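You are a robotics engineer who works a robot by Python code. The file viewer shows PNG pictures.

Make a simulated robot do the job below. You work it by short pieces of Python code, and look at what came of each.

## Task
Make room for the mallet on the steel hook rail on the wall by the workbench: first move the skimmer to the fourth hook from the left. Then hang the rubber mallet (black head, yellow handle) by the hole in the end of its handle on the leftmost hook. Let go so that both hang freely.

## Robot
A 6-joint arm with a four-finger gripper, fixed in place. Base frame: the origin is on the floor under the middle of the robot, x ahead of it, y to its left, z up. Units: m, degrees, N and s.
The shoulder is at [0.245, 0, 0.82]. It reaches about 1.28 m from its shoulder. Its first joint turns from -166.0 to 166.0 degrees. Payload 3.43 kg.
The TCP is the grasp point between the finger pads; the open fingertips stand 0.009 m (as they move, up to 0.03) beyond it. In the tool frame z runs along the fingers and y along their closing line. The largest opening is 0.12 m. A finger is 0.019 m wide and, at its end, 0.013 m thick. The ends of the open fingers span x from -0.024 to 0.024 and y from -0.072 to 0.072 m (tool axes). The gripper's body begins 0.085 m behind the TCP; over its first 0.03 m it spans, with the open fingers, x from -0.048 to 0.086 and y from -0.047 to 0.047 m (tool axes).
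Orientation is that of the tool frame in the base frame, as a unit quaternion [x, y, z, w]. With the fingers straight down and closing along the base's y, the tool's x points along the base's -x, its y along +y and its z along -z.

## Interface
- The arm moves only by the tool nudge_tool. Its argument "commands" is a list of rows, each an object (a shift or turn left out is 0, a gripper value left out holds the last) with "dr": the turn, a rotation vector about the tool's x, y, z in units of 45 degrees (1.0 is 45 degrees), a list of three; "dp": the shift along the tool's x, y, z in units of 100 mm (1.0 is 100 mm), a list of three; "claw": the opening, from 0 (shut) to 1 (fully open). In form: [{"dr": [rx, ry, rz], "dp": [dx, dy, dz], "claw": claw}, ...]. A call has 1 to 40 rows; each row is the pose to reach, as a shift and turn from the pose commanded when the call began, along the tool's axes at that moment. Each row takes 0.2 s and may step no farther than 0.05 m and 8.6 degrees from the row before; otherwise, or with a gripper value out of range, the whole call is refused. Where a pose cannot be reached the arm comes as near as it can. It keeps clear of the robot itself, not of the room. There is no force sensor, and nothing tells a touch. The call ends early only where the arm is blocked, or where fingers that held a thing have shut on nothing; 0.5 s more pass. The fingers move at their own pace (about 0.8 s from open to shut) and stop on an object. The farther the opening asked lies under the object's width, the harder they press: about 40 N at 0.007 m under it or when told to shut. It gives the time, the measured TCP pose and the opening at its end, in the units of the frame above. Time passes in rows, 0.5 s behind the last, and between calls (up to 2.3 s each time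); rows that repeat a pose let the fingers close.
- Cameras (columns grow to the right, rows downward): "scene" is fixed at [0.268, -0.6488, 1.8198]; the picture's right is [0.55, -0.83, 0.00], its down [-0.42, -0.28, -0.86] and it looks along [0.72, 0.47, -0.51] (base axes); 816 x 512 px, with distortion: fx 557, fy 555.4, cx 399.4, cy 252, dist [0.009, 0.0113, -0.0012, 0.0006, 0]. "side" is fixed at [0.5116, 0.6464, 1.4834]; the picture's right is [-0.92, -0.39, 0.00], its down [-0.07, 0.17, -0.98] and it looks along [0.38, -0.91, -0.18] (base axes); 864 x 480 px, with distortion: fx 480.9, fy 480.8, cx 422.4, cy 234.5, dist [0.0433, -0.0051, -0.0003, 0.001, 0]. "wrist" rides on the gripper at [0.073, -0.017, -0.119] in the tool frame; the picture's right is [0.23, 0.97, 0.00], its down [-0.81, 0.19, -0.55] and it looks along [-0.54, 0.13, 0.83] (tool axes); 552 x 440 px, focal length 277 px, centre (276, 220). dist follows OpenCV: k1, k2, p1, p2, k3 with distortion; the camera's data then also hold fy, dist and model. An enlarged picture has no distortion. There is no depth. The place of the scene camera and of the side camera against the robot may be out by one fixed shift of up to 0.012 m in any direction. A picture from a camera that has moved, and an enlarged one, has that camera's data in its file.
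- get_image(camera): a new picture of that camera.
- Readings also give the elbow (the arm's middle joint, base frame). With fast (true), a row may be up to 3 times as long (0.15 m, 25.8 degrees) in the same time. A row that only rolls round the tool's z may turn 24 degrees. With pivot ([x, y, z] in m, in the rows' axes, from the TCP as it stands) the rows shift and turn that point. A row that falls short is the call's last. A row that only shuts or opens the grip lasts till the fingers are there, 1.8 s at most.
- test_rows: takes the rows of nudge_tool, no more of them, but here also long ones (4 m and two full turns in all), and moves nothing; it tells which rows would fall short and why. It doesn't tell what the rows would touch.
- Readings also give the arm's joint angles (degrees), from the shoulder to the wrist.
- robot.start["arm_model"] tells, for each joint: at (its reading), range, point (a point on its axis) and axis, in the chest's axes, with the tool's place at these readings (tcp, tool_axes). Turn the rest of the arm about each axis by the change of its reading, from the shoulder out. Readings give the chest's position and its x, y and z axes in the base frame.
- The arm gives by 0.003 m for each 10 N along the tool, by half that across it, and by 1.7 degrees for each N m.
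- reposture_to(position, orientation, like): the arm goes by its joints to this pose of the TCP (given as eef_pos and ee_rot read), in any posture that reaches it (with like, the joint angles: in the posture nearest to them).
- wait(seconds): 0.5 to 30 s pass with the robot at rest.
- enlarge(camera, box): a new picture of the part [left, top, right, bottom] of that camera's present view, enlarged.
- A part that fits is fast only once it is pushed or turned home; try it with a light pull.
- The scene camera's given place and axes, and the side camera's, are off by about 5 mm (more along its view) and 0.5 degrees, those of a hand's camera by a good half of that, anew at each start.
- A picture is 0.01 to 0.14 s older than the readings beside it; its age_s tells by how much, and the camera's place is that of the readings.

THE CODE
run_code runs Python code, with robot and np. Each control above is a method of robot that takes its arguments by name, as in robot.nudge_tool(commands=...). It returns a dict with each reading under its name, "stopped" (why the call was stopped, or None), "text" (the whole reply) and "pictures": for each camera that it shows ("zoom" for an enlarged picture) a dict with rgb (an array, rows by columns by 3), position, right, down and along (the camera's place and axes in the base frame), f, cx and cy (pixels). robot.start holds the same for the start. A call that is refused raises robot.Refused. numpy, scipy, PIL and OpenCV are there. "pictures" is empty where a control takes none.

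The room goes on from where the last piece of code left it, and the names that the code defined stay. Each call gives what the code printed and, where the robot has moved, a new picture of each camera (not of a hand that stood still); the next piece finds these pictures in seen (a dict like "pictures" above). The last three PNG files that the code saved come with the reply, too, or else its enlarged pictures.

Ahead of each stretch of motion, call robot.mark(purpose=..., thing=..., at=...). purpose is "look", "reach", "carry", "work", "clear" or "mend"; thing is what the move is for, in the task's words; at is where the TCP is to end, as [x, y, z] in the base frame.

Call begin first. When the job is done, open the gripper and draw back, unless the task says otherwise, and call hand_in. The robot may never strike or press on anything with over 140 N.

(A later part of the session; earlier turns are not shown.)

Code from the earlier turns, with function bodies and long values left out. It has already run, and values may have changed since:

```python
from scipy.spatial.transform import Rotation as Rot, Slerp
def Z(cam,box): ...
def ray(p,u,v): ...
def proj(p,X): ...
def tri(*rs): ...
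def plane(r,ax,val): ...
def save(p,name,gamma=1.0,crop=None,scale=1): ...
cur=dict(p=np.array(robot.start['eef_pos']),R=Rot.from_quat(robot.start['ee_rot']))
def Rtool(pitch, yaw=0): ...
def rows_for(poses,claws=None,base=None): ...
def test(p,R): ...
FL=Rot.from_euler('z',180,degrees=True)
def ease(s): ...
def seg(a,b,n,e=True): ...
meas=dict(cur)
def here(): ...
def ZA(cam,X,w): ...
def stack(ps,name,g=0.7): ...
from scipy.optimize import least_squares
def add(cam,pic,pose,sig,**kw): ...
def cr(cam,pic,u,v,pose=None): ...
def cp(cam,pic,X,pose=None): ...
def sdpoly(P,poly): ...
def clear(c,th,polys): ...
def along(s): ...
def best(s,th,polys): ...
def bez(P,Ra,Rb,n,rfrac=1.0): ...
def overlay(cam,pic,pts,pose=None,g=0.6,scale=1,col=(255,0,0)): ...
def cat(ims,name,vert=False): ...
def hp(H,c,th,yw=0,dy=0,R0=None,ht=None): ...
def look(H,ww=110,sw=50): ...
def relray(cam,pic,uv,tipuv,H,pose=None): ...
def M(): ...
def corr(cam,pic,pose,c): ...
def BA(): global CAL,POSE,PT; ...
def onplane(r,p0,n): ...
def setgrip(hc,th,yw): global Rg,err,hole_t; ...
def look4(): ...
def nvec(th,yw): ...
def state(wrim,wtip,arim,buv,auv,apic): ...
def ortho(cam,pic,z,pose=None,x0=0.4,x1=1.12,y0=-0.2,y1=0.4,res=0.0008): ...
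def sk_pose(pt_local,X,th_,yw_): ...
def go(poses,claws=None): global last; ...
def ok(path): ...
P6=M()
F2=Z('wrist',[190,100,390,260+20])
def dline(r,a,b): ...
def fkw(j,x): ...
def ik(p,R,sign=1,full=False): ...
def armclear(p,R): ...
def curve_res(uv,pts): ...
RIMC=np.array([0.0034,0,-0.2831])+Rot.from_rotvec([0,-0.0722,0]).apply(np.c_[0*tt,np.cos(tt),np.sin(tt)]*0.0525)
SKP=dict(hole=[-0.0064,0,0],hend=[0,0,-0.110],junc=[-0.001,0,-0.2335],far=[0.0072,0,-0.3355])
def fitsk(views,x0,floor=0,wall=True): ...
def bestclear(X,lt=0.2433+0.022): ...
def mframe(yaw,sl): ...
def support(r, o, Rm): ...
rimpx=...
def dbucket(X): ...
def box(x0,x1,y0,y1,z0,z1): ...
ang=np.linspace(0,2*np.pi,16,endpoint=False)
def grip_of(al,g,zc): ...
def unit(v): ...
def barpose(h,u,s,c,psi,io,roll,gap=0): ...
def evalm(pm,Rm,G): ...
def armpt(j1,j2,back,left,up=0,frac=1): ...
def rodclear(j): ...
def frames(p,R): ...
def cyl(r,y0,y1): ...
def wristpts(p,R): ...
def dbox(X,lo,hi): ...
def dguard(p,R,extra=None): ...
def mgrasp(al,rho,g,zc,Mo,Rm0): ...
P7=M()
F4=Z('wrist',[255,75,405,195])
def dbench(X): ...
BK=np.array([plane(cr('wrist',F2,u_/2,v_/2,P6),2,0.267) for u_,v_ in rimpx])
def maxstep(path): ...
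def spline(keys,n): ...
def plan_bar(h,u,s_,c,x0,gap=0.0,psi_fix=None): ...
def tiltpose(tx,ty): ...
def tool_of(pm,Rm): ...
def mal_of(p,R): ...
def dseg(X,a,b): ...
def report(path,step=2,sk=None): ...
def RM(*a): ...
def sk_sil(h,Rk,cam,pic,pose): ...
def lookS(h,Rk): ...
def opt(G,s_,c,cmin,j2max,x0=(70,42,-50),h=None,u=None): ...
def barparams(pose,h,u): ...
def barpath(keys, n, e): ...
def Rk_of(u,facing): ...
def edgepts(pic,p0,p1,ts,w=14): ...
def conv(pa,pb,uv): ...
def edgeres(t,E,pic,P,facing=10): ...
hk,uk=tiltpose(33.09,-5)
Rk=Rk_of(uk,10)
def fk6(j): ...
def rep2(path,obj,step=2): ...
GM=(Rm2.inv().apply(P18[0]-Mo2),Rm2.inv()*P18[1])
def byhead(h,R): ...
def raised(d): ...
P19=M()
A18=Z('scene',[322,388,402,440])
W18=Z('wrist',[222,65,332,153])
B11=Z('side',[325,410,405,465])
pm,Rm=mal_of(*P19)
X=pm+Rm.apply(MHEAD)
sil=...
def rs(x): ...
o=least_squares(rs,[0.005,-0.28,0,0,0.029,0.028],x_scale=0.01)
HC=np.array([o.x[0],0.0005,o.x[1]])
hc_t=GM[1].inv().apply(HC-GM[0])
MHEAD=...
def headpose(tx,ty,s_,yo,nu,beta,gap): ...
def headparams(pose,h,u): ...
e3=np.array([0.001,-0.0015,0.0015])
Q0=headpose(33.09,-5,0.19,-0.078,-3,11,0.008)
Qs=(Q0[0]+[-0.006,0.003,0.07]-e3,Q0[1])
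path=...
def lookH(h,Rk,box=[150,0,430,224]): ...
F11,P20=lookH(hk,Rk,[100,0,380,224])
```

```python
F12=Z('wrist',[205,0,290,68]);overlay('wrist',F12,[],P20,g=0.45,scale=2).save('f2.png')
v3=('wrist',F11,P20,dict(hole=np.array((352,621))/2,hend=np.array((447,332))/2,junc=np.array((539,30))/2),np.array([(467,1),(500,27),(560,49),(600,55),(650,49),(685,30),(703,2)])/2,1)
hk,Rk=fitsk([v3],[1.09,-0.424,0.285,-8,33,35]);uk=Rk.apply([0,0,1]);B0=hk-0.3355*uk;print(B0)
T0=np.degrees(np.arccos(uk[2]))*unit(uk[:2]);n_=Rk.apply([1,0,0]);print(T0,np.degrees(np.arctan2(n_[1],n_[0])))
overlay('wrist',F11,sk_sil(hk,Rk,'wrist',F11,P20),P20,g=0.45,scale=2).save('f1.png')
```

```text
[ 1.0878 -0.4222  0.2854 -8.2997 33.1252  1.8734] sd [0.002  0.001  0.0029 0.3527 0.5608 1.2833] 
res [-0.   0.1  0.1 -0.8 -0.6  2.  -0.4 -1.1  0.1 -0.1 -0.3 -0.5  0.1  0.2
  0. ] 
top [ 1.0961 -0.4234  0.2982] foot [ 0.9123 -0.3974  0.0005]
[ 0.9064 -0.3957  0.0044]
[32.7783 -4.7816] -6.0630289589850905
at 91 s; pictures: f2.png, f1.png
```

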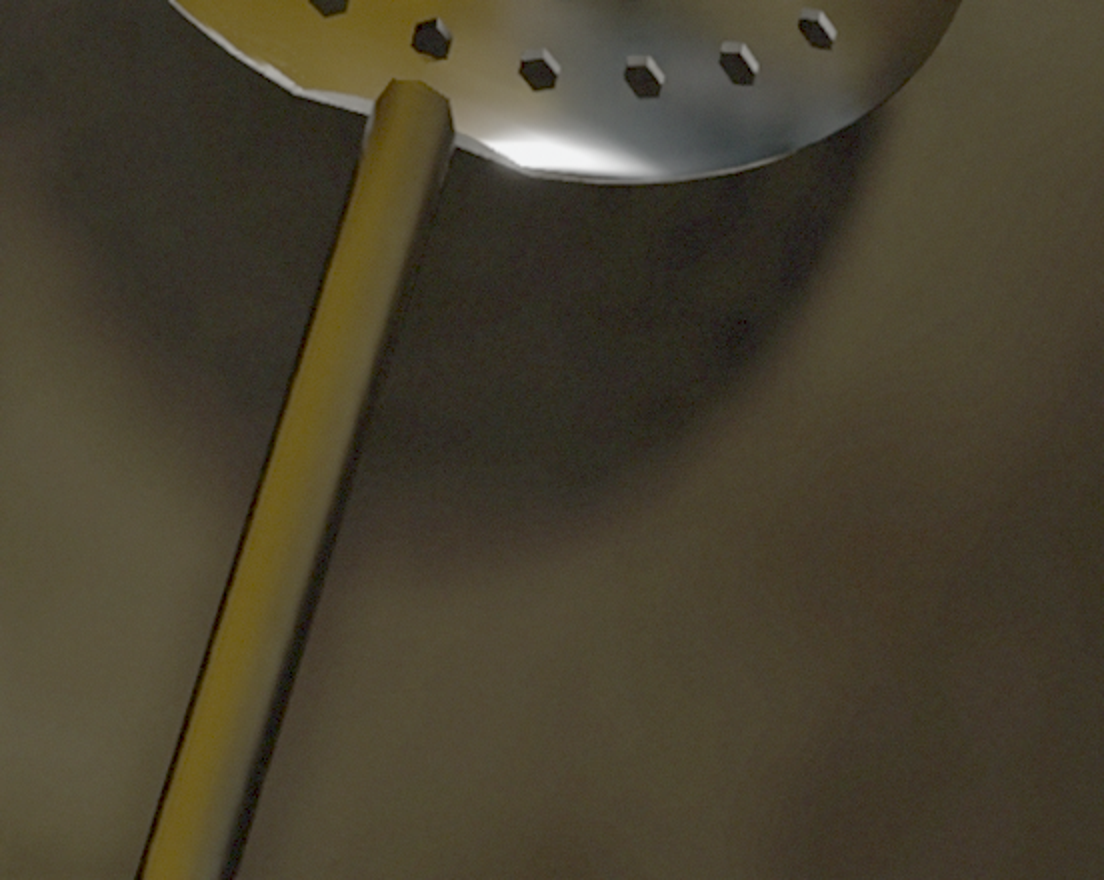

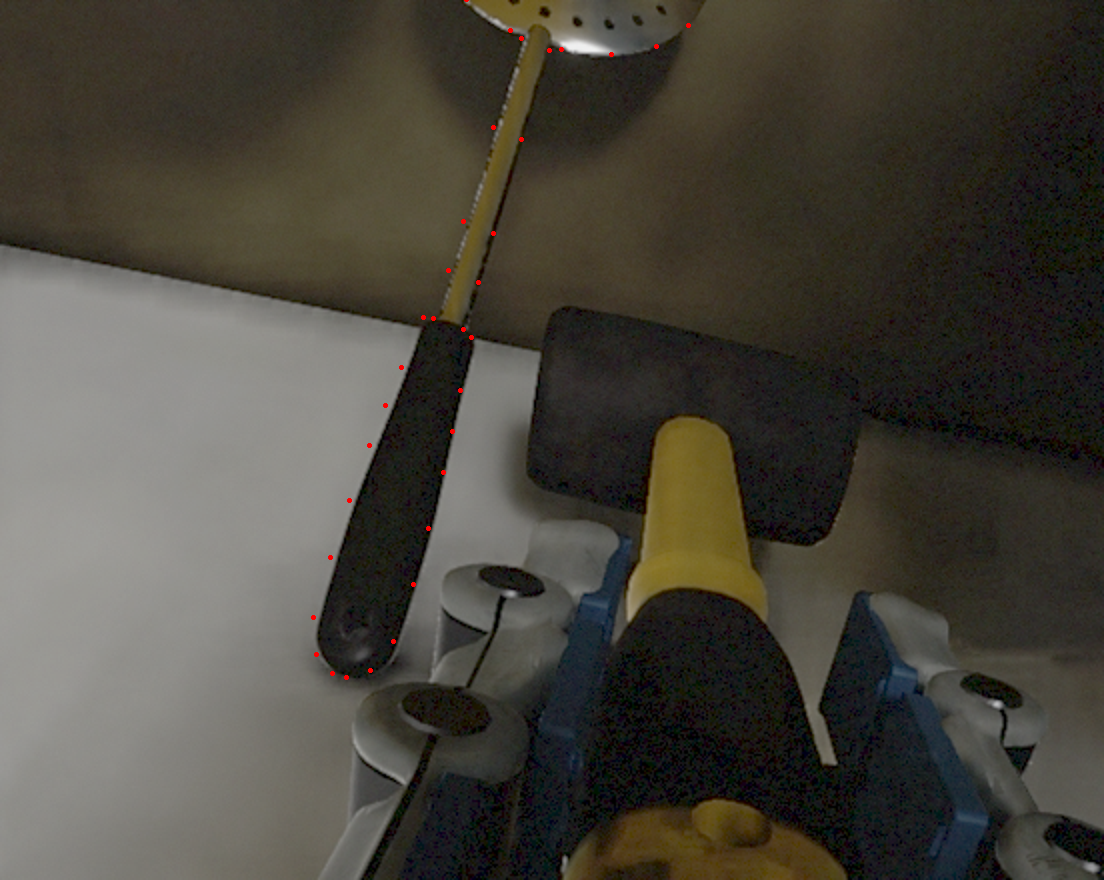

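```python
e3=np.array([-0.0005,0,0.0015])
def headpath(keys,n,start=True):
    ps=[(lambda q:(q[0]-e3,q[1]))(headpose(*k)) for k in keys]
    return spline(([here()] if start else [])+ps,n)
keys=[(*T0,0.197,-0.076,-3,11,0.002),(*T0,0.196,-0.060,-4,11,0.008),(*T0,0.2,-0.036,-8,11,0.007),(*T0,0.206,-0.032,-10,11,0.001),(30.8,-4.5,0.207,-0.032,-10.5,11,0),(28.7,-4.2,0.207,-0.032,-11,11,0)]
path=headpath(keys,22);report(path)
go(path)
h_,u_=tiltpose(28.7,-4.2);print(headparams(M(),h_,u_))
F13,P21=lookH(h_,Rk_of(u_,-6),[130,0,410,224])
```

```text
[ 0.9863 -0.3274  0.4454] [ 25.4  59.4 148.6   4.6  79.1 -22.8  67. ] arm 102 86 rod 123 bench 52 wall 24 bucket 143 sk 33 162 guard 280
[ 0.9869 -0.3279  0.4299] [ 25.4  61.  149.5   4.6  79.2 -22.8  67.4] arm 95 84 rod 115 bench 54 wall 24 bucket 143 sk 32 150 guard 285
[ 0.988  -0.3291  0.4147] [ 25.4  62.6 150.2   4.6  79.2 -22.8  67.9] arm 89 83 rod 108 bench 56 wall 22 bucket 143 sk 30 139 guard 291
[ 0.9898 -0.3312  0.4027] [ 25.5  63.9 150.6   4.6  79.2 -22.9  68.5] arm 83 83 rod 101 bench 58 wall 21 bucket 144 sk 29 129 guard 297
[ 0.9922 -0.3356  0.3961] [ 25.7  64.8 150.5   4.6  79.2 -23.   69. ] arm 79 85 rod 97 bench 61 wall 18 bucket 141 sk 26 121 guard 303
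[ 0.9961 -0.3505  0.3935] [ 26.5  65.6 149.5   4.6  79.2 -22.8  70. ] arm 76 92 rod 93 bench 72 wall 13 bucket 135 sk 16 111 guard 314
[ 0.9979 -0.3666  0.3954] [ 27.4  65.9 148.4   4.3  79.  -21.2  70.8] arm 76 101 rod 92 bench 82 wall 10 bucket 129 sk 15 106 guard 324
[ 0.998  -0.3741  0.4011] [ 27.7  65.5 147.8   3.9  78.9 -18.9  70.9] arm 78 105 rod 94 bench 85 wall 8 bucket 125 sk 12 108 guard 326
[ 0.9949 -0.3746  0.409 ] [ 27.8  64.6 147.7   3.7  78.8 -17.8  70.4] arm 82 106 rod 98 bench 85 wall 11 bucket 121 sk 7 116 guard 323
[ 0.9898 -0.3737  0.4135] [ 27.9  63.9 148.    3.7  78.8 -17.5  69.8] arm 85 106 rod 101 bench 83 wall 16 bucket 116 sk 7 123 guard 320
[ 0.9862 -0.373   0.4162] [ 27.9  63.4 148.3   3.6  78.8 -17.3  69.4] arm 87 107 rod 104 bench 83 wall 19 bucket 113 sk 6 128 guard 318
stopped None pos [ 0.9874 -0.3739  0.4186] err mm [ 1.2027 -0.865   2.3532] rot err [-0.1042 -0.2965 -0.1963] w 0.0324 [28.0, 63.2, 0.0, 148.2, 3.7, 78.5, -17.2]
[ 0.2095 -0.0311  0.0021]
at 96 s; pictures: scene, wrist, side, f1.png
```

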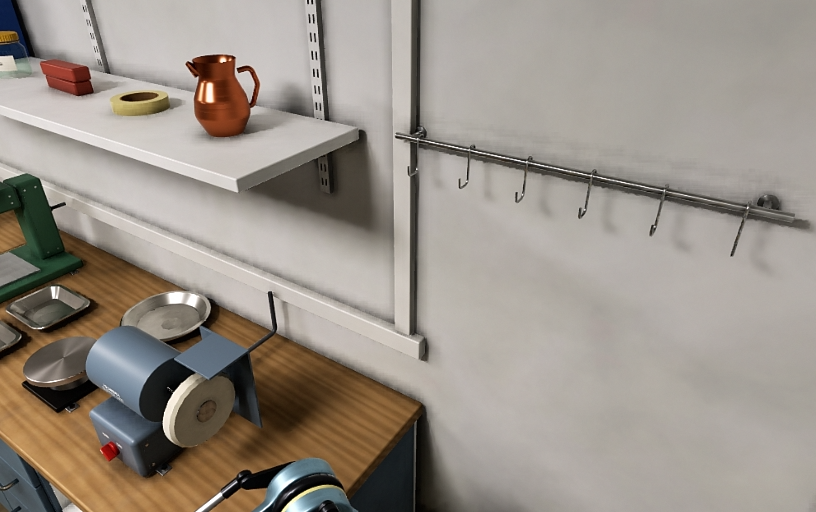

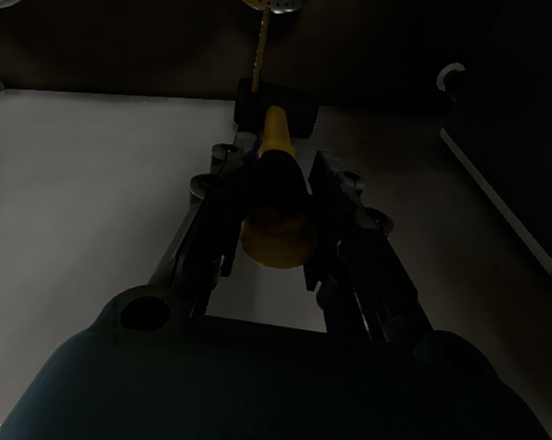

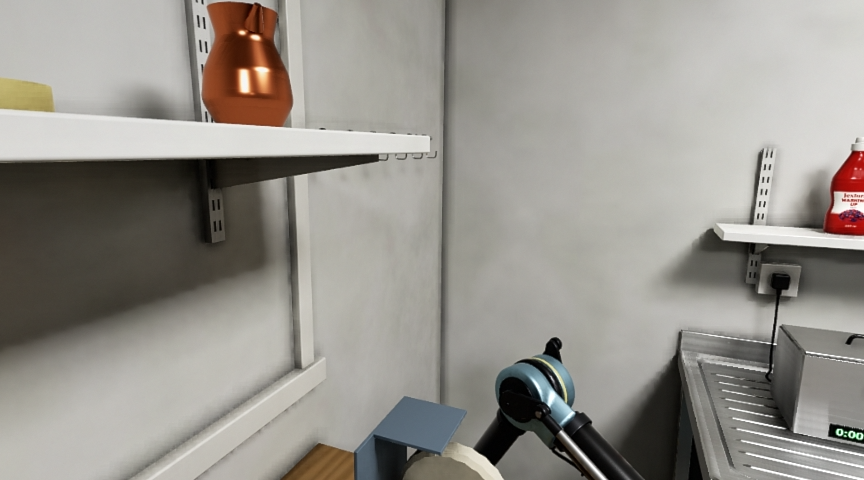

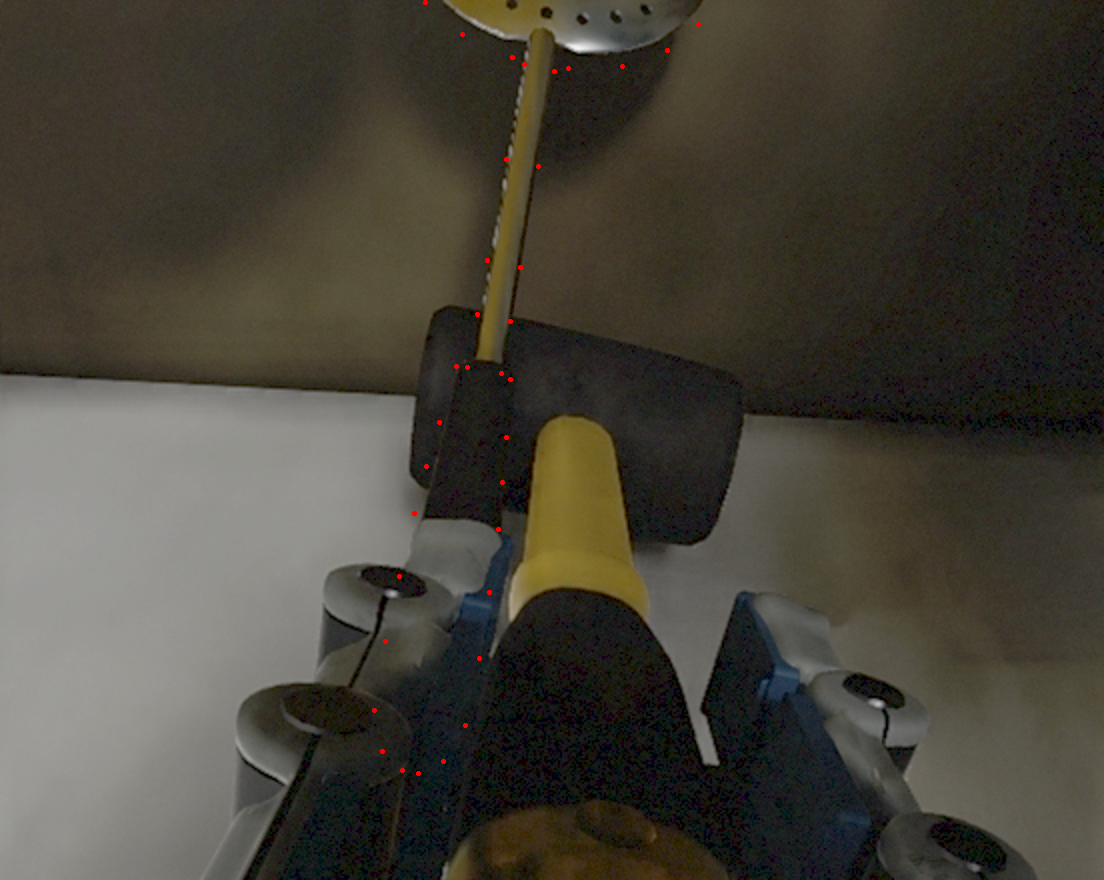

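```python
def fitH(pic,P,pts,rim,x0,edges=(),gap0=0.0005):
    def rs(x):
        Rk=Rot.from_euler('ZYZ',x[3:],degrees=True);o=[]
        for n_,uv in pts.items(): o+=list((cp('wrist',pic,x[:3]+Rk.apply(SKP[n_]),P)-np.array(uv)/2))
        if len(rim): o+=list(np.array(curve_res(cp('wrist',pic,x[:3]+Rk.apply(RIMC),P),np.array(rim)/2)))
        o.append(((x[:3]+Rk.apply(RIMC))[:,2].min())/0.0015)
        if gap0 is not None: o.append((headparams(P,x[:3],Rk.apply([0,0,1]))[2]-gap0)/0.001)
        return np.array(o)
    s=least_squares(rs,x0,x_scale=[.01]*3+[1]*3);Rk=Rot.from_euler('ZYZ',s.x[3:],degrees=True);u=Rk.apply([0,0,1]);n_=Rk.apply([1,0,0])
    print(s.x,'sd',np.sqrt(np.diag(np.linalg.inv(s.jac.T@s.jac))),'\nres',np.round(s.fun,1),'\ntop',s.x[:3]+0.0153*u,'B',s.x[:3]-0.3355*u,'T',np.degrees(np.arccos(u[2]))*unit(u[:2]),'facing',np.degrees(np.arctan2(n_[1],n_[0])),'head',headparams(P,s.x[:3],u))
    return s.x[:3],Rk
for pic,P,uvs in ((F11,P20,((0,245),(400,321))),(F13,P21,((0,374),(400,395)))):
    print([plane(cr('wrist',pic,u_/2,v_/2,P),2,0) for u_,v_ in uvs])
h2,R2=fitH(F13,P21,dict(hend=(485,372),junc=(542,33)),[(444,1),(490,31),(560,49),(600,53),(650,43),(680,25),(701,1)],[1.07,-0.42,0.29,-8,30,0])
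```

```text
[array([ 1.1005, -0.6635,  0.    ]), array([ 1.0992, -0.474 ,  0.    ])]
[array([ 1.1015, -0.668 ,  0.    ]), array([ 1.1015, -0.4753,  0.    ])]
[ 1.0731 -0.4189  0.2901 -7.3069 31.9392 -1.0384] sd [0.0011 0.0011 0.0012 0.6078 0.3327 1.5794] 
res [ 0.2 -0.8 -0.6  2.5 -0.8 -0.8  0.6 -0.6 -0.7 -0.1  0.1  1.1 -0.5] 
top [ 1.0811 -0.42    0.3031] B [ 0.897  -0.3964  0.0054] T [31.6799 -4.0622] facing -8.530506600795837 head [ 0.2145 -0.031   0.    ]
at 96 s; pictures: none, as the robot has not moved
```

```python
def setB(h,Rk_):
    global B0,T0,hk,Rk,uk
    hk,Rk=h,Rk_;uk=Rk.apply([0,0,1]);t=np.degrees(np.arccos(uk[2]));B0=h-0.3355*uk;B0[2]*=34.5/t;T0=t*unit(uk[:2])
setB(h2,R2)
e3=(meas['p']+meas['R'].apply(hc_t))-(cur['p']+cur['R'].apply(hc_t));print(e3)
def TT(th,lean): return tuple(th*np.array([np.cos(np.radians(lean)),np.sin(np.radians(lean))]))
keys=[(*TT(28,-7.3),0.2155,-0.031,-11,11,0),(*TT(24.5,-6.5),0.2145,-0.031,-12,11,0),(*TT(22,-2),0.2125,-0.031,-11,10,0)]
path=headpath(keys,12);report(path,3)
go(path)
h_,u_=tiltpose(*keys[-1][:2]);print(headparams(M(),h_,u_))
F14,P22=lookH(h_,Rk_of(u_,-3),[130,0,410,224])
```

```text
[ 0.0025 -0.0015  0.0027]
[ 0.9804 -0.3724  0.4217] [ 28.1  62.5 148.6   3.6  78.8 -17.4  68.8] arm 91 108 rod 108 bench 82 wall 25 bucket 108 sk 6 122 guard 316
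[ 0.9711 -0.3708  0.4283] [ 28.3  61.3 149.2   3.6  78.8 -17.4  67.8] arm 96 109 rod 114 bench 80 wall 34 bucket 100 sk 5 133 guard 312
[ 0.9629 -0.3673  0.4332] [ 28.3  60.3 149.9   3.5  78.9 -16.7  66.8] arm 101 108 rod 119 bench 77 wall 42 bucket 94 sk 6 143 guard 307
[ 0.9599 -0.3626  0.4358] [ 28.1  59.9 149.8   3.3  79.8 -17.4  66.6] arm 102 106 rod 120 bench 74 wall 49 bucket 91 sk 11 147 guard 304
stopped None pos [ 0.961  -0.363   0.4368] err mm [ 1.0518 -0.4321  1.0228] rot err [ 0.0311 -0.152  -0.0609] w 0.0324 [28.1, 59.8, 0.0, 149.7, 3.4, 79.6, -17.3]
[ 0.2107 -0.0321 -0.0003]
at 99 s; pictures: scene, wrist, side, f1.png
```

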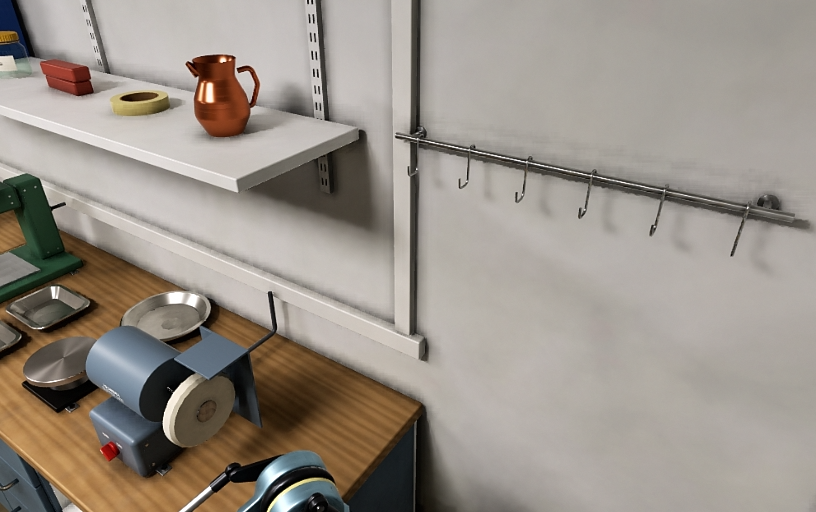

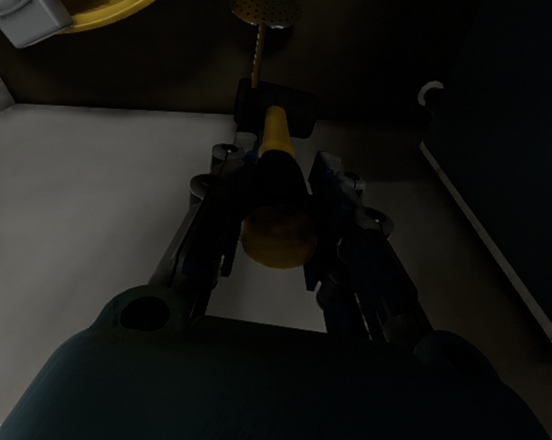

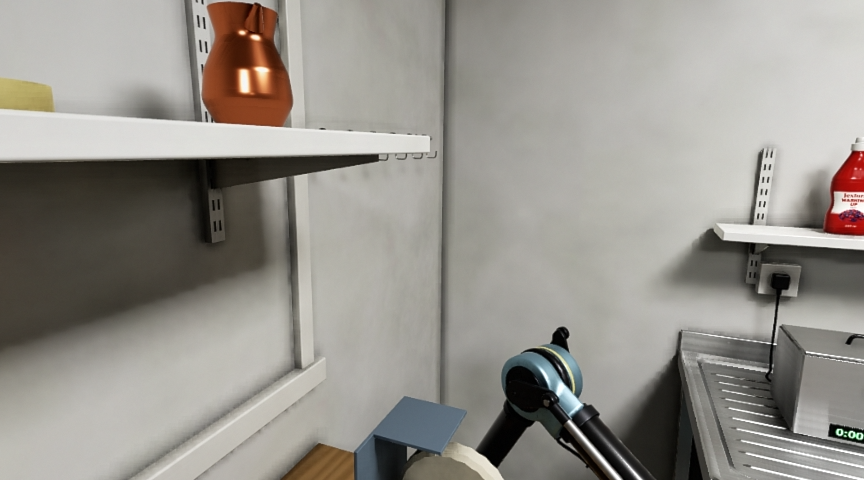

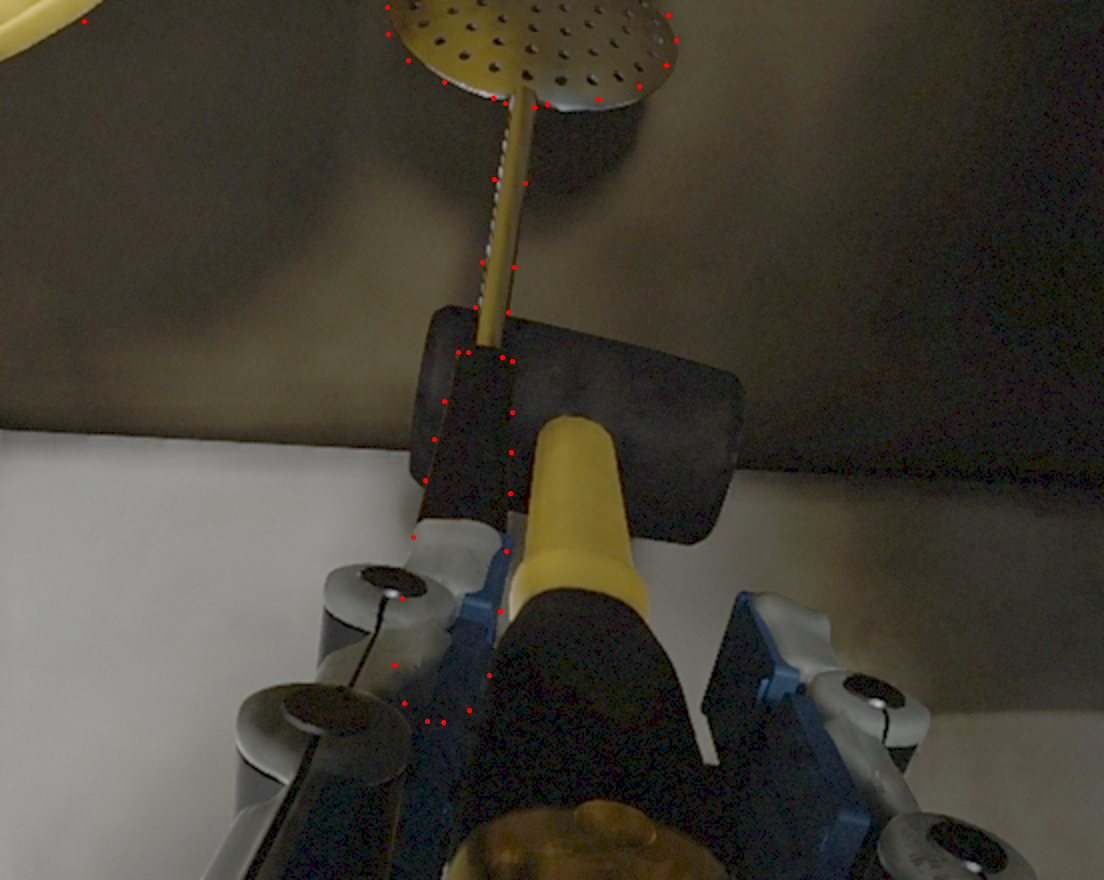

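```python
h2,R2=fitH(F14,P22,dict(hend=(486,356),junc=(523,91)),[(389,5),(402,42),(445,80),(485,96),(545,107),(590,110),(635,102),(665,80),(678,48),(668,14)],[1.02,-0.40,0.31,-2,22,0])
setB(h2,R2)
e3=(meas['p']+meas['R'].apply(hc_t))-(cur['p']+cur['R'].apply(hc_t));print(e3)
yo=headparams(M(),hk,uk)[1]
keys=[(*TT(21.5,8),0.2108,yo,-3,10,0),(*TT(21,18),0.2105,yo,7,10,0)]
path=headpath(keys,9);report(path,3)
go(path)
h_,u_=tiltpose(*keys[-1][:2]);print(headparams(M(),h_,u_))
F15,P23=lookH(h_,Rk_of(u_,15),[130,0,410,224])
```

```text
[ 1.0219 -0.4019  0.3154 -3.6124 21.7571 -2.3661] sd [0.001  0.001  0.0012 0.6102 0.2696 0.8292] 
res [-0.4  0.4  0.9  2.9 -0.6  0.4 -1.2 -0.9 -0.2 -1.5 -1.9  0.2  0.5 -2.
  0.8 -0.5] 
top [ 1.0275 -0.4023  0.3296] B [ 0.8977 -0.3941  0.0038] T [21.7138 -1.3708] facing -6.1598186263899715 head [ 0.2103 -0.0321  0.    ]
[ 0.0017 -0.0004  0.0012]
[ 0.9562 -0.353   0.4365] [ 27.9  59.5 150.5   4.2  80.1 -22.4  66. ] arm 104 103 rod 122 bench 70 wall 56 bucket 97 sk 6 95 guard 299
[ 0.9495 -0.3443  0.4371] [ 27.9  59.  151.3   5.3  80.6 -29.8  65.2] arm 106 101 rod 125 bench 68 wall 66 bucket 103 sk 5 101 guard 296
[ 0.9436 -0.3404  0.4373] [ 28.1  58.7 151.9   6.2  81.2 -35.6  64.7] arm 107 102 rod 126 bench 68 wall 68 bucket 106 sk 12 105 guard 296
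stopped None pos [ 0.9457 -0.3424  0.4387] err mm [ 2.1424 -2.0321  1.381 ] rot err [ 0.0712  0.2388 -0.0896] w 0.0324 [28.1, 58.7, 0.0, 151.5, 6.1, 81.3, -35.3]
[ 0.2102 -0.0308 -0.0008]
at 102 s; pictures: scene, wrist, side, f1.png
```

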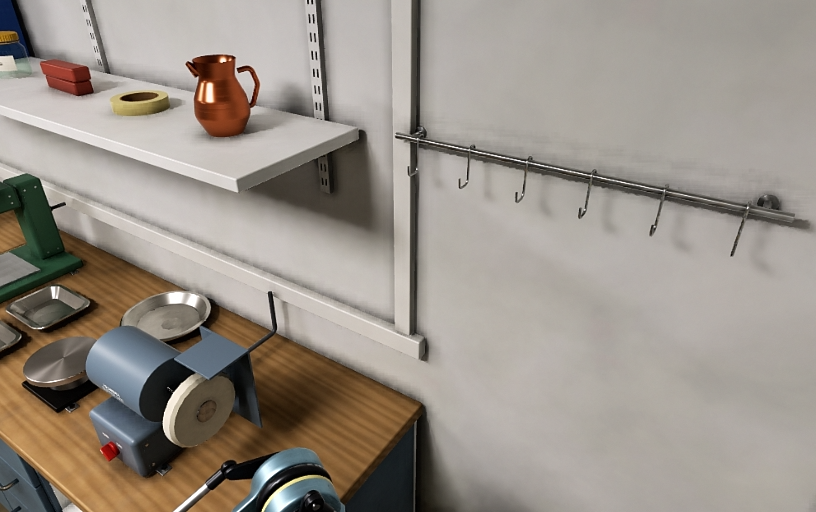

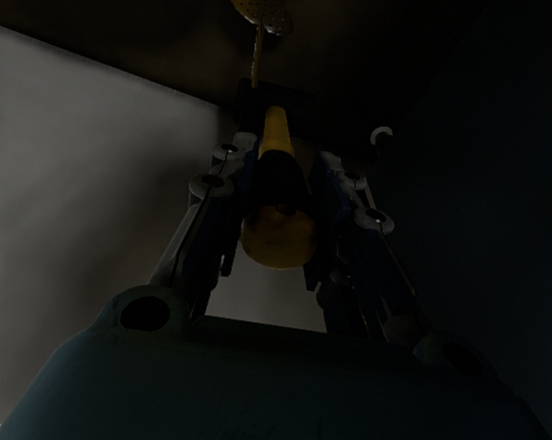

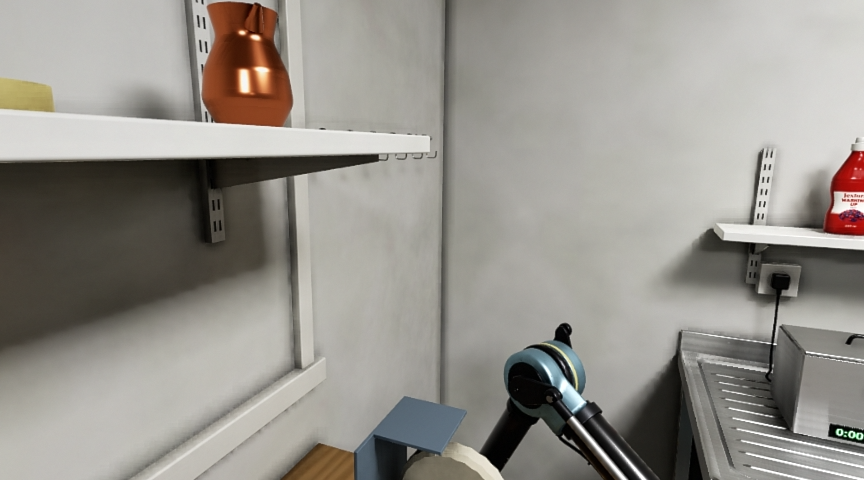

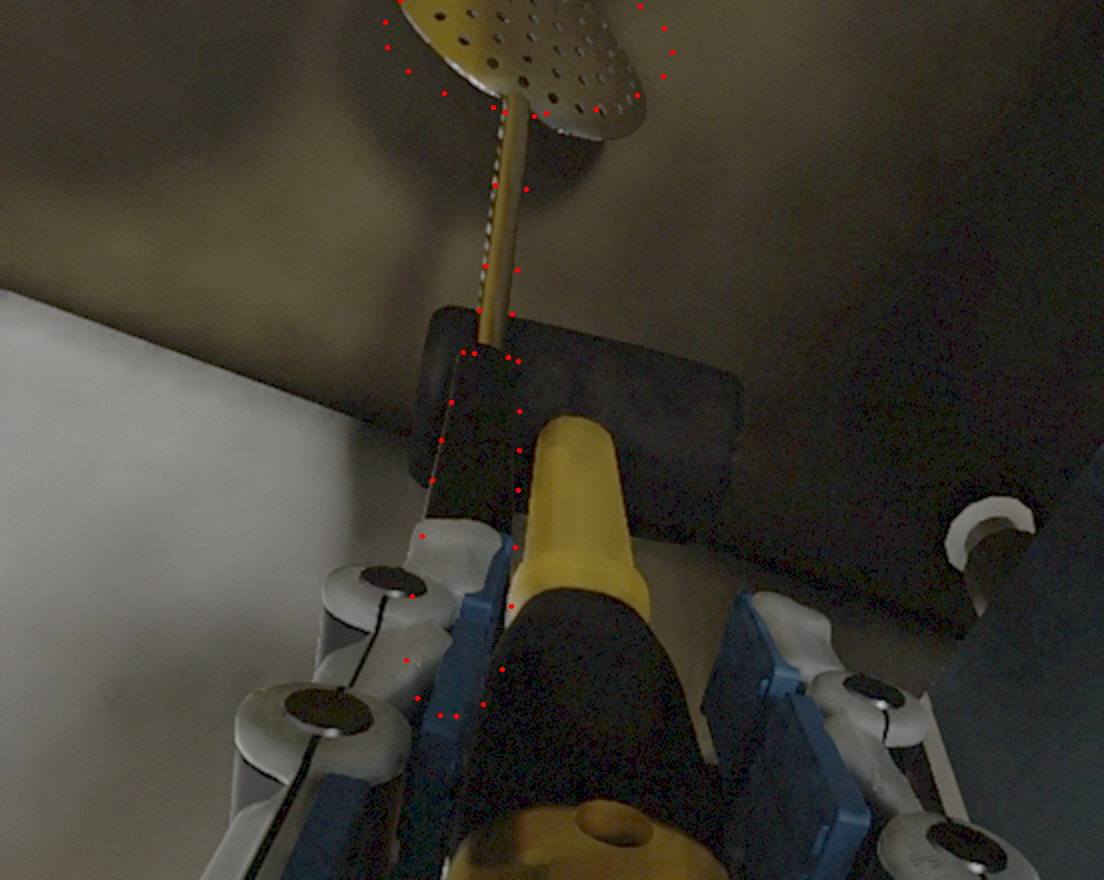

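```python
h2,R2=fitH(F15,P23,dict(hend=(487,354),junc=(517,97)),[(399,1),(420,38),(455,70),(490,93),(545,125),(580,137),(612,139),(638,127),(647,100),(637,65)],[1.01,-0.36,0.31,18,21,-20])
overlay('wrist',F15,sk_sil(h2,R2,'wrist',F15,P23),P23,g=0.45,scale=2).crop((300,0,800,560)).save('f1.png')
print(BK[:9])
```

```text
[  1.0115  -0.3587   0.317   17.9713  20.9371 -24.8785] sd [0.001  0.001  0.0012 0.6583 0.2762 0.8335] 
res [-0.5  0.1  0.2  2.6  1.5 -1.3 -1.   0.1 -1.2 -1.5 -0.9  0.7  0.2 -1.5
  0.5 -0.6] 
top [ 1.0167 -0.357   0.3313] B [ 0.8975 -0.3956  0.0037] T [19.9156  6.4599] facing -8.433690378503833 head [ 0.2103 -0.0324 -0.0001]
[[ 0.7607 -0.3667  0.267 ]
 [ 0.7966 -0.3738  0.267 ]
 [ 0.8284 -0.389   0.267 ]
 [ 0.8528 -0.4068  0.267 ]
 [ 0.8718 -0.4275  0.267 ]
 [ 0.8881 -0.4513  0.267 ]
 [ 0.9012 -0.475   0.267 ]
 [ 0.9145 -0.5085  0.267 ]
 [ 0.9227 -0.5419  0.267 ]]
at 102 s; pictures: f1.png
```

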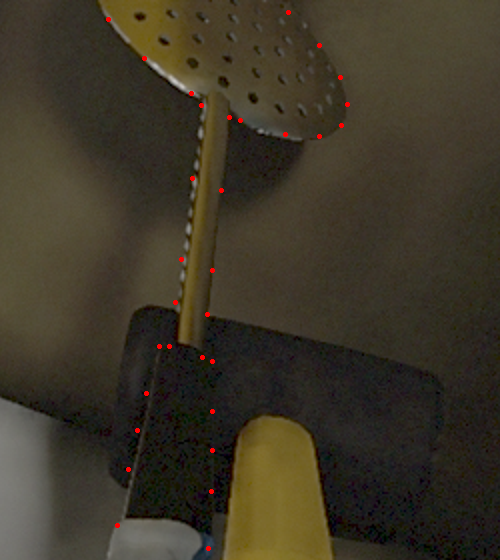

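```python
setB(h2,R2)
def NL(tn,tl,f=-8): return tuple(Rot.from_euler('z',f,degrees=True).apply([tn,tl,0])[:2])
def sync():
    global e3,yo,s0
    e3=(meas['p']+meas['R'].apply(hc_t))-(cur['p']+cur['R'].apply(hc_t));s0,yo,_=headparams(M(),hk,uk)
sync()
keys=[(*NL(18.3,0),0.21,yo,-13,10,0),(*NL(17,-6),0.2095,yo,-26,10,0),(*NL(15,-10),0.209,yo,-39,10,0.0003)]
path=headpath(keys,16);report(path,4)
go(path)
h_,u_=tiltpose(*keys[-1][:2]);print(headparams(M(),h_,u_))
F16,P24=lookH(h_,Rk_of(u_,-8),[130,0,410,224])
```

```text
[ 0.9474 -0.3528  0.4399] [ 28.3  58.8 151.1   4.7  80.3 -25.8  65.2] arm 107 105 rod 126 bench 72 wall 67 bucket 93 sk 1 92 guard 299
[ 0.95   -0.3717  0.441 ] [ 28.8  59.1 150.1   2.5  79.6 -12.3  66. ] arm 106 111 rod 124 bench 78 wall 57 bucket 73 sk 1 90 guard 305
[ 0.9505 -0.3899  0.4408] [ 29.2  59.6 149.2   0.3  79.3   0.7  66.8] arm 104 116 rod 122 bench 84 wall 53 bucket 53 sk 15 92 guard 312
[ 0.9502 -0.3988  0.4404] [ 29.3  59.9 148.7  -1.3  79.5   9.9  67.3] arm 103 118 rod 121 bench 87 wall 54 bucket 42 sk 26 95 guard 315
stopped None pos [ 0.9513 -0.4007  0.4425] err mm [ 1.0712 -1.8567  2.1209] rot err [ 0.1973 -0.1726 -0.0294] w 0.0324 [29.4, 59.8, 0.0, 148.5, -1.0, 79.4, 9.8]
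[ 0.2098 -0.0334  0.0001]
at 105 s; pictures: scene, wrist, side, f1.png
```

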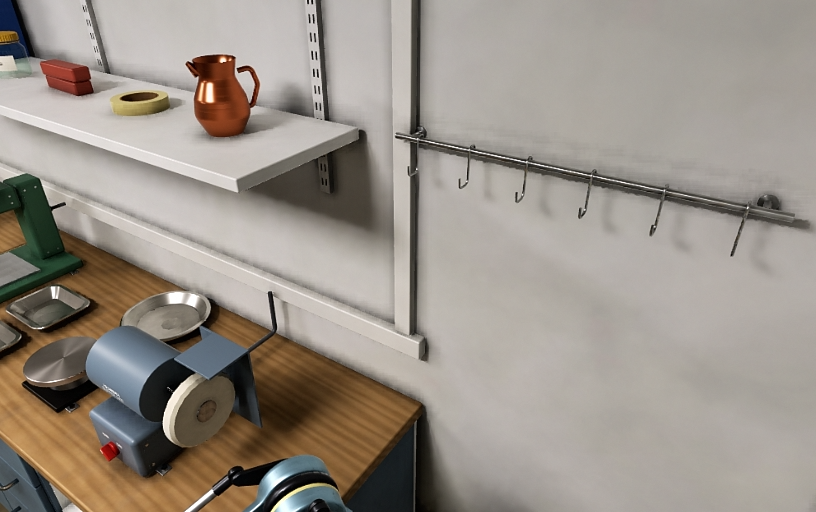

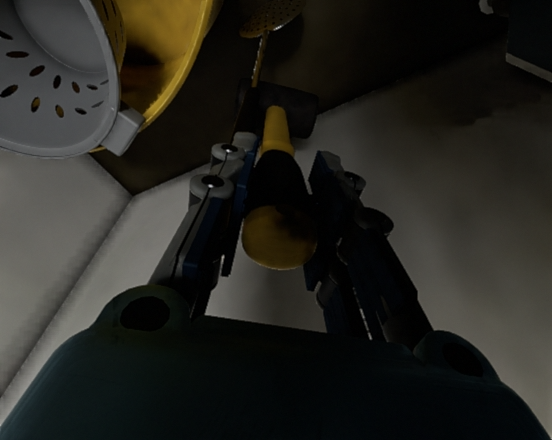

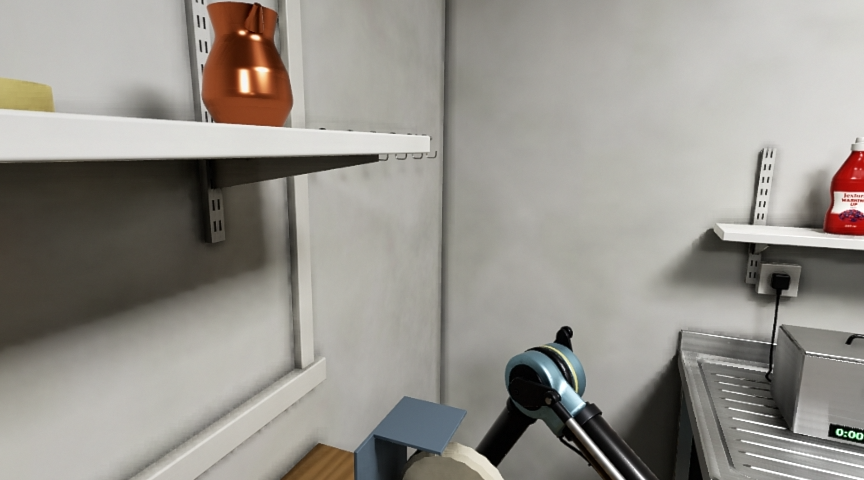

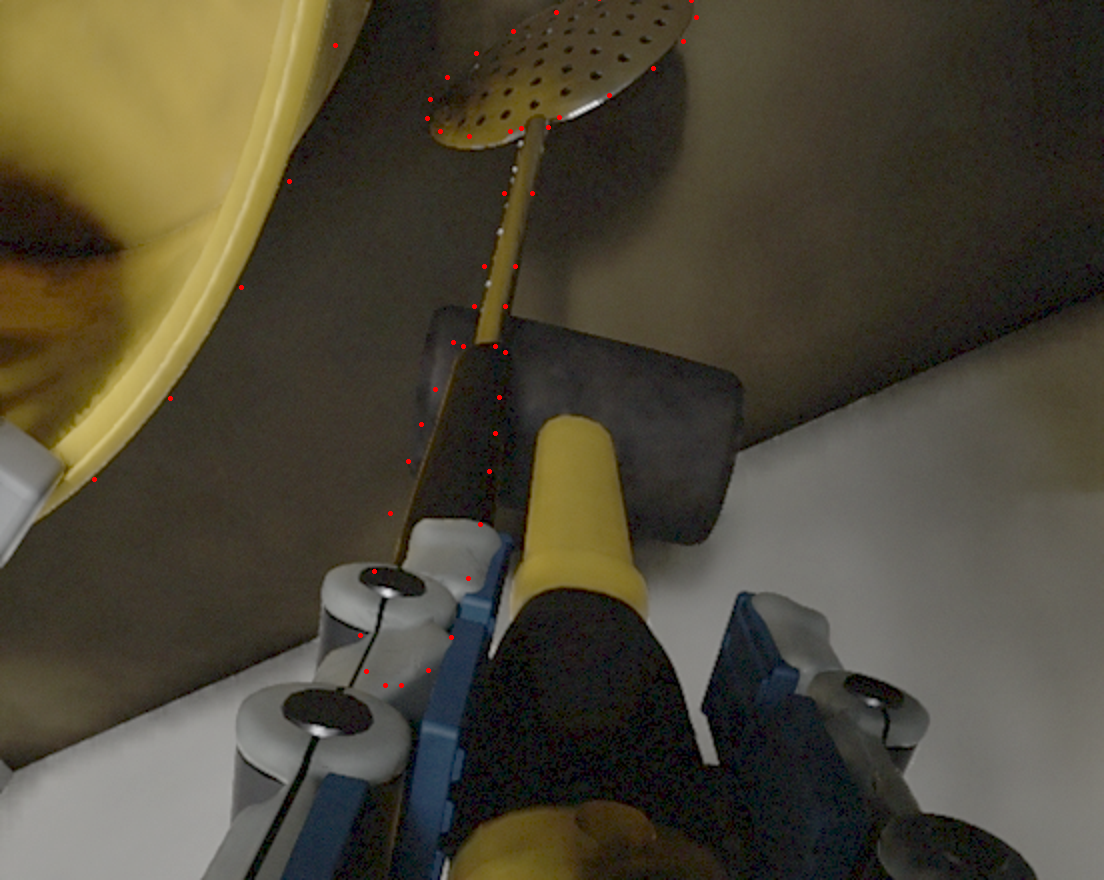

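```python
h2,R2=fitH(F16,P24,dict(hend=(486,352),junc=(536,119)),[(430,125),(440,142),(470,150),(510,143),(560,121),(610,98),(650,67),(680,36),(695,5)],[0.98,-0.46,0.32,-42,18,32])
setB(h2,R2);sync()
rv=[(F2,P6,[(275,495),(300,456),(330,425),(365,398),(400,376),(450,353),(500,338)]),(F4,P7,[(232,287),(298,229),(362,193),(430,171),(498,159),(565,155),(650,160),(727,180)]),(F16,P24,[(328,5),(308,90),(285,172),(240,280),(168,398),(93,478)])]
for z in (0.25,0.26,0.27,0.28,0.29):
    cs=[np.array([plane(cr('wrist',pic,u_/2,v_/2,P),2,z) for u_,v_ in uvs]) for pic,P,uvs in rv]
    print(z,[np.polyval(np.polyfit(c[:,1],c[:,0],3),[-0.425,-0.45,-0.48,-0.51]) for c in cs])
```

```text
[  0.9765  -0.4614   0.3235 -39.6507  17.4439  34.2237] sd [0.001  0.001  0.0012 0.8045 0.272  1.018 ] 
res [ 0.2 -0.1  0.5  2.8 -0.8  0.5 -1.3 -1.6  0.  -1.4 -0.1  0.6 -0.4  0.6
 -0.4] 
top [ 0.9801 -0.4643  0.3381] B [ 0.8991 -0.3972  0.0034] T [ 13.4309 -11.1311] facing -4.162077603286596 head [ 0.2085 -0.0312  0.0001]
0.25 [array([0.8698, 0.8886, 0.9041, 0.9147]), array([0.8688, 0.8884, 0.903 , 0.9125]), array([0.8616, 0.8822, 0.9009, 0.9141])]
0.26 [array([0.8696, 0.8884, 0.9038, 0.9143]), array([0.8703, 0.8893, 0.9035, 0.9128]), array([0.8639, 0.884 , 0.9019, 0.9143])]
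0.27 [array([0.8694, 0.8882, 0.9036, 0.9139]), array([0.8718, 0.8902, 0.9039, 0.913 ]), array([0.8661, 0.8856, 0.9029, 0.9145])]
0.28 [array([0.8692, 0.888 , 0.9033, 0.9135]), array([0.8732, 0.8911, 0.9043, 0.9133]), array([0.8683, 0.8873, 0.9037, 0.9145])]
0.29 [array([0.869 , 0.8878, 0.903 , 0.9132]), array([0.8746, 0.8919, 0.9047, 0.9136]), array([0.8705, 0.8888, 0.9044, 0.9143])]
at 105 s; pictures: none, as the robot has not moved
```

```python
BK=np.array([plane(cr('wrist',F2,u_/2,v_/2,P6),2,0.277) for u_,v_ in rimpx])
def rimgap(h,u):
    X=h+u*(0.275-h[2])/u[2];return X,sdpoly(X[None,:2],BK[:,:2])[0]
def headbk(q):
    pm,Rm=mal_of(*q);X=pm+Rm.apply(MHEAD);return (sdpoly(X[:,:2],BK[:,:2])+0.1*np.maximum(0.26-X[:,2],0)).min()
keys=[(9,-13.3,0.208,yo,-58,10,0.0008),(5,-14.2,0.208,yo,-68,10,0.0012),(2.3,-14,0.208,yo,-68,10,0.0012)]
for k in keys: print(rimgap(*tiltpose(*k[:2])),headbk(headpose(*k)))
path=headpath(keys,14);report(path,5)
go(path)
h_,u_=tiltpose(*keys[-1][:2]);print(headparams(M(),h_,u_))
F17,P25=lookH(h_,Rk_of(u_,-4),[130,0,410,224])
```

```text
(array([ 0.9429, -0.462 ,  0.275 ]), np.float64(0.04386579794786203)) 0.028999284935463006
(array([ 0.9234, -0.4662,  0.275 ]), np.float64(0.024137495746459254)) 0.011143192694531345
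(array([ 0.9102, -0.4651,  0.275 ]), np.float64(0.012885629097450337)) 0.002257304982552254
[ 0.9495 -0.4039  0.4407] [ 29.2  60.1 148.3  -2.8  79.8  18.3  67.6] arm 102 118 rod 120 bench 87 wall 58 bucket 34 sk 1 85 guard 315
[ 0.9453 -0.4136  0.4417] [ 29.3  60.3 147.6  -5.   80.9  32.8  68.1] arm 102 120 rod 119 bench 90 wall 71 bucket 18 sk 3 85 guard 317
[ 0.9284 -0.4178  0.4441] [ 29.9  59.5 148.6  -5.8  81.5  38.6  67.1] arm 106 123 rod 122 bench 91 wall 94 bucket 0 sk 0 87 guard 318
stopped None pos [ 0.9305 -0.4176  0.4444] err mm [2.092  0.1984 0.3443] rot err [-0.0085  0.0423  0.01  ] w 0.0324 [29.9, 59.5, 0.0, 148.3, -5.8, 81.5, 38.6]
[ 0.206  -0.0317  0.0006]
at 108 s; pictures: scene, wrist, side, f1.png
```

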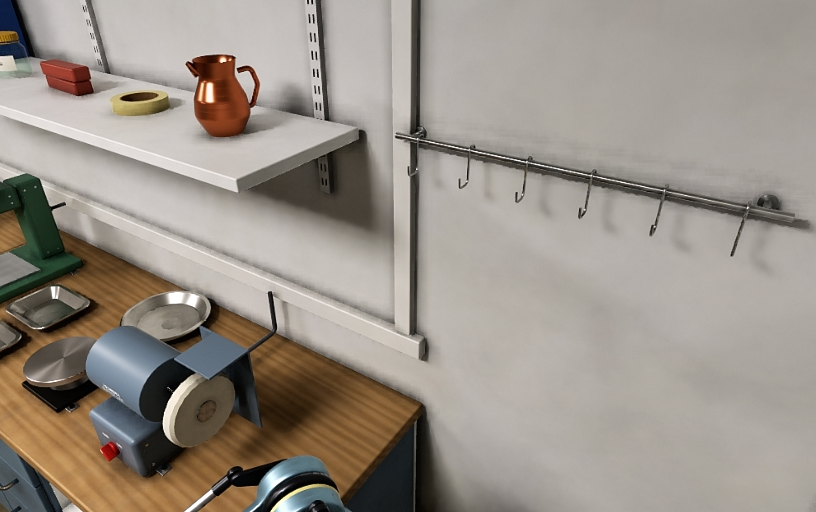

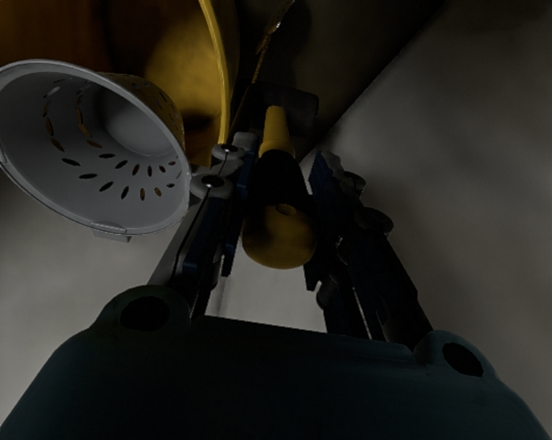

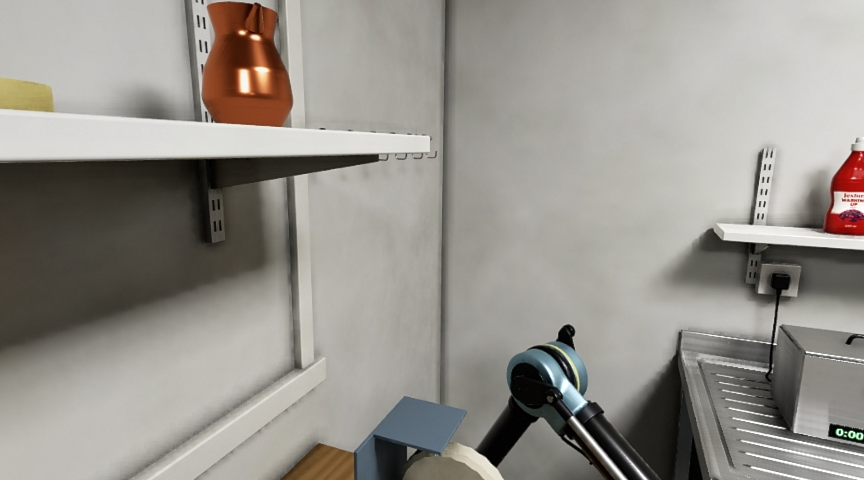

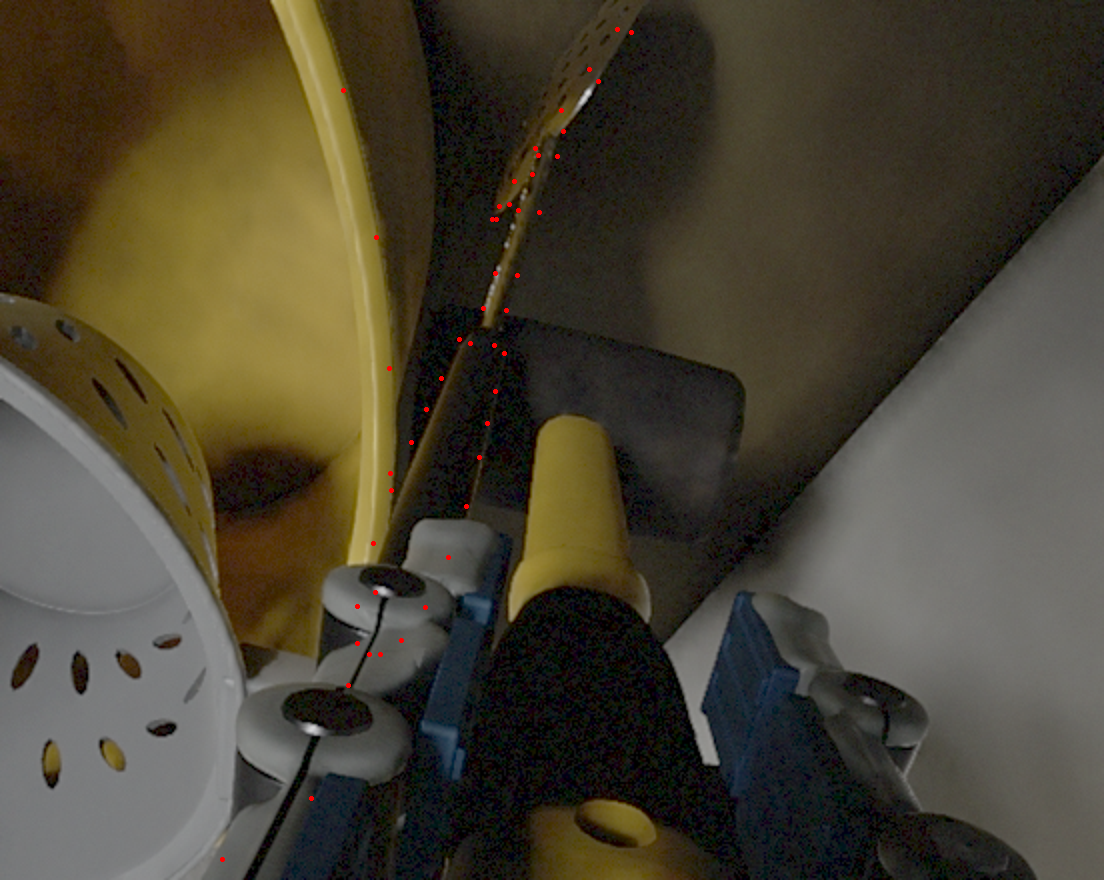

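```python
import inspect
print(hk,uk,B0,T0,headparams(M(),hk,uk))
h,u=tiltpose(2.3,-14);print(h,u,rimgap(h,u))
f,P=lookH(h,Rk_of(u,-4))
from PIL import Image
Image.fromarray(robot.get_image(camera='scene')['pictures']['scene']['rgb']).save('s.png')
Image.fromarray(robot.get_image(camera='wrist')['pictures']['wrist']['rgb']).save('w.png')
```

```text
[ 0.9765 -0.4614  0.3235] [ 0.2308 -0.1913  0.954 ] [ 0.8991 -0.3972  0.0068] [ 13.4309 -11.1311] [ 0.2081  0.009  -0.005 ]
[ 0.9124 -0.4784  0.328 ] [ 0.0397 -0.2419  0.9695] (array([ 0.9102, -0.4651,  0.275 ]), np.float64(0.012885629097450337))
at 108 s; pictures: f1.png, s.png, w.png
```

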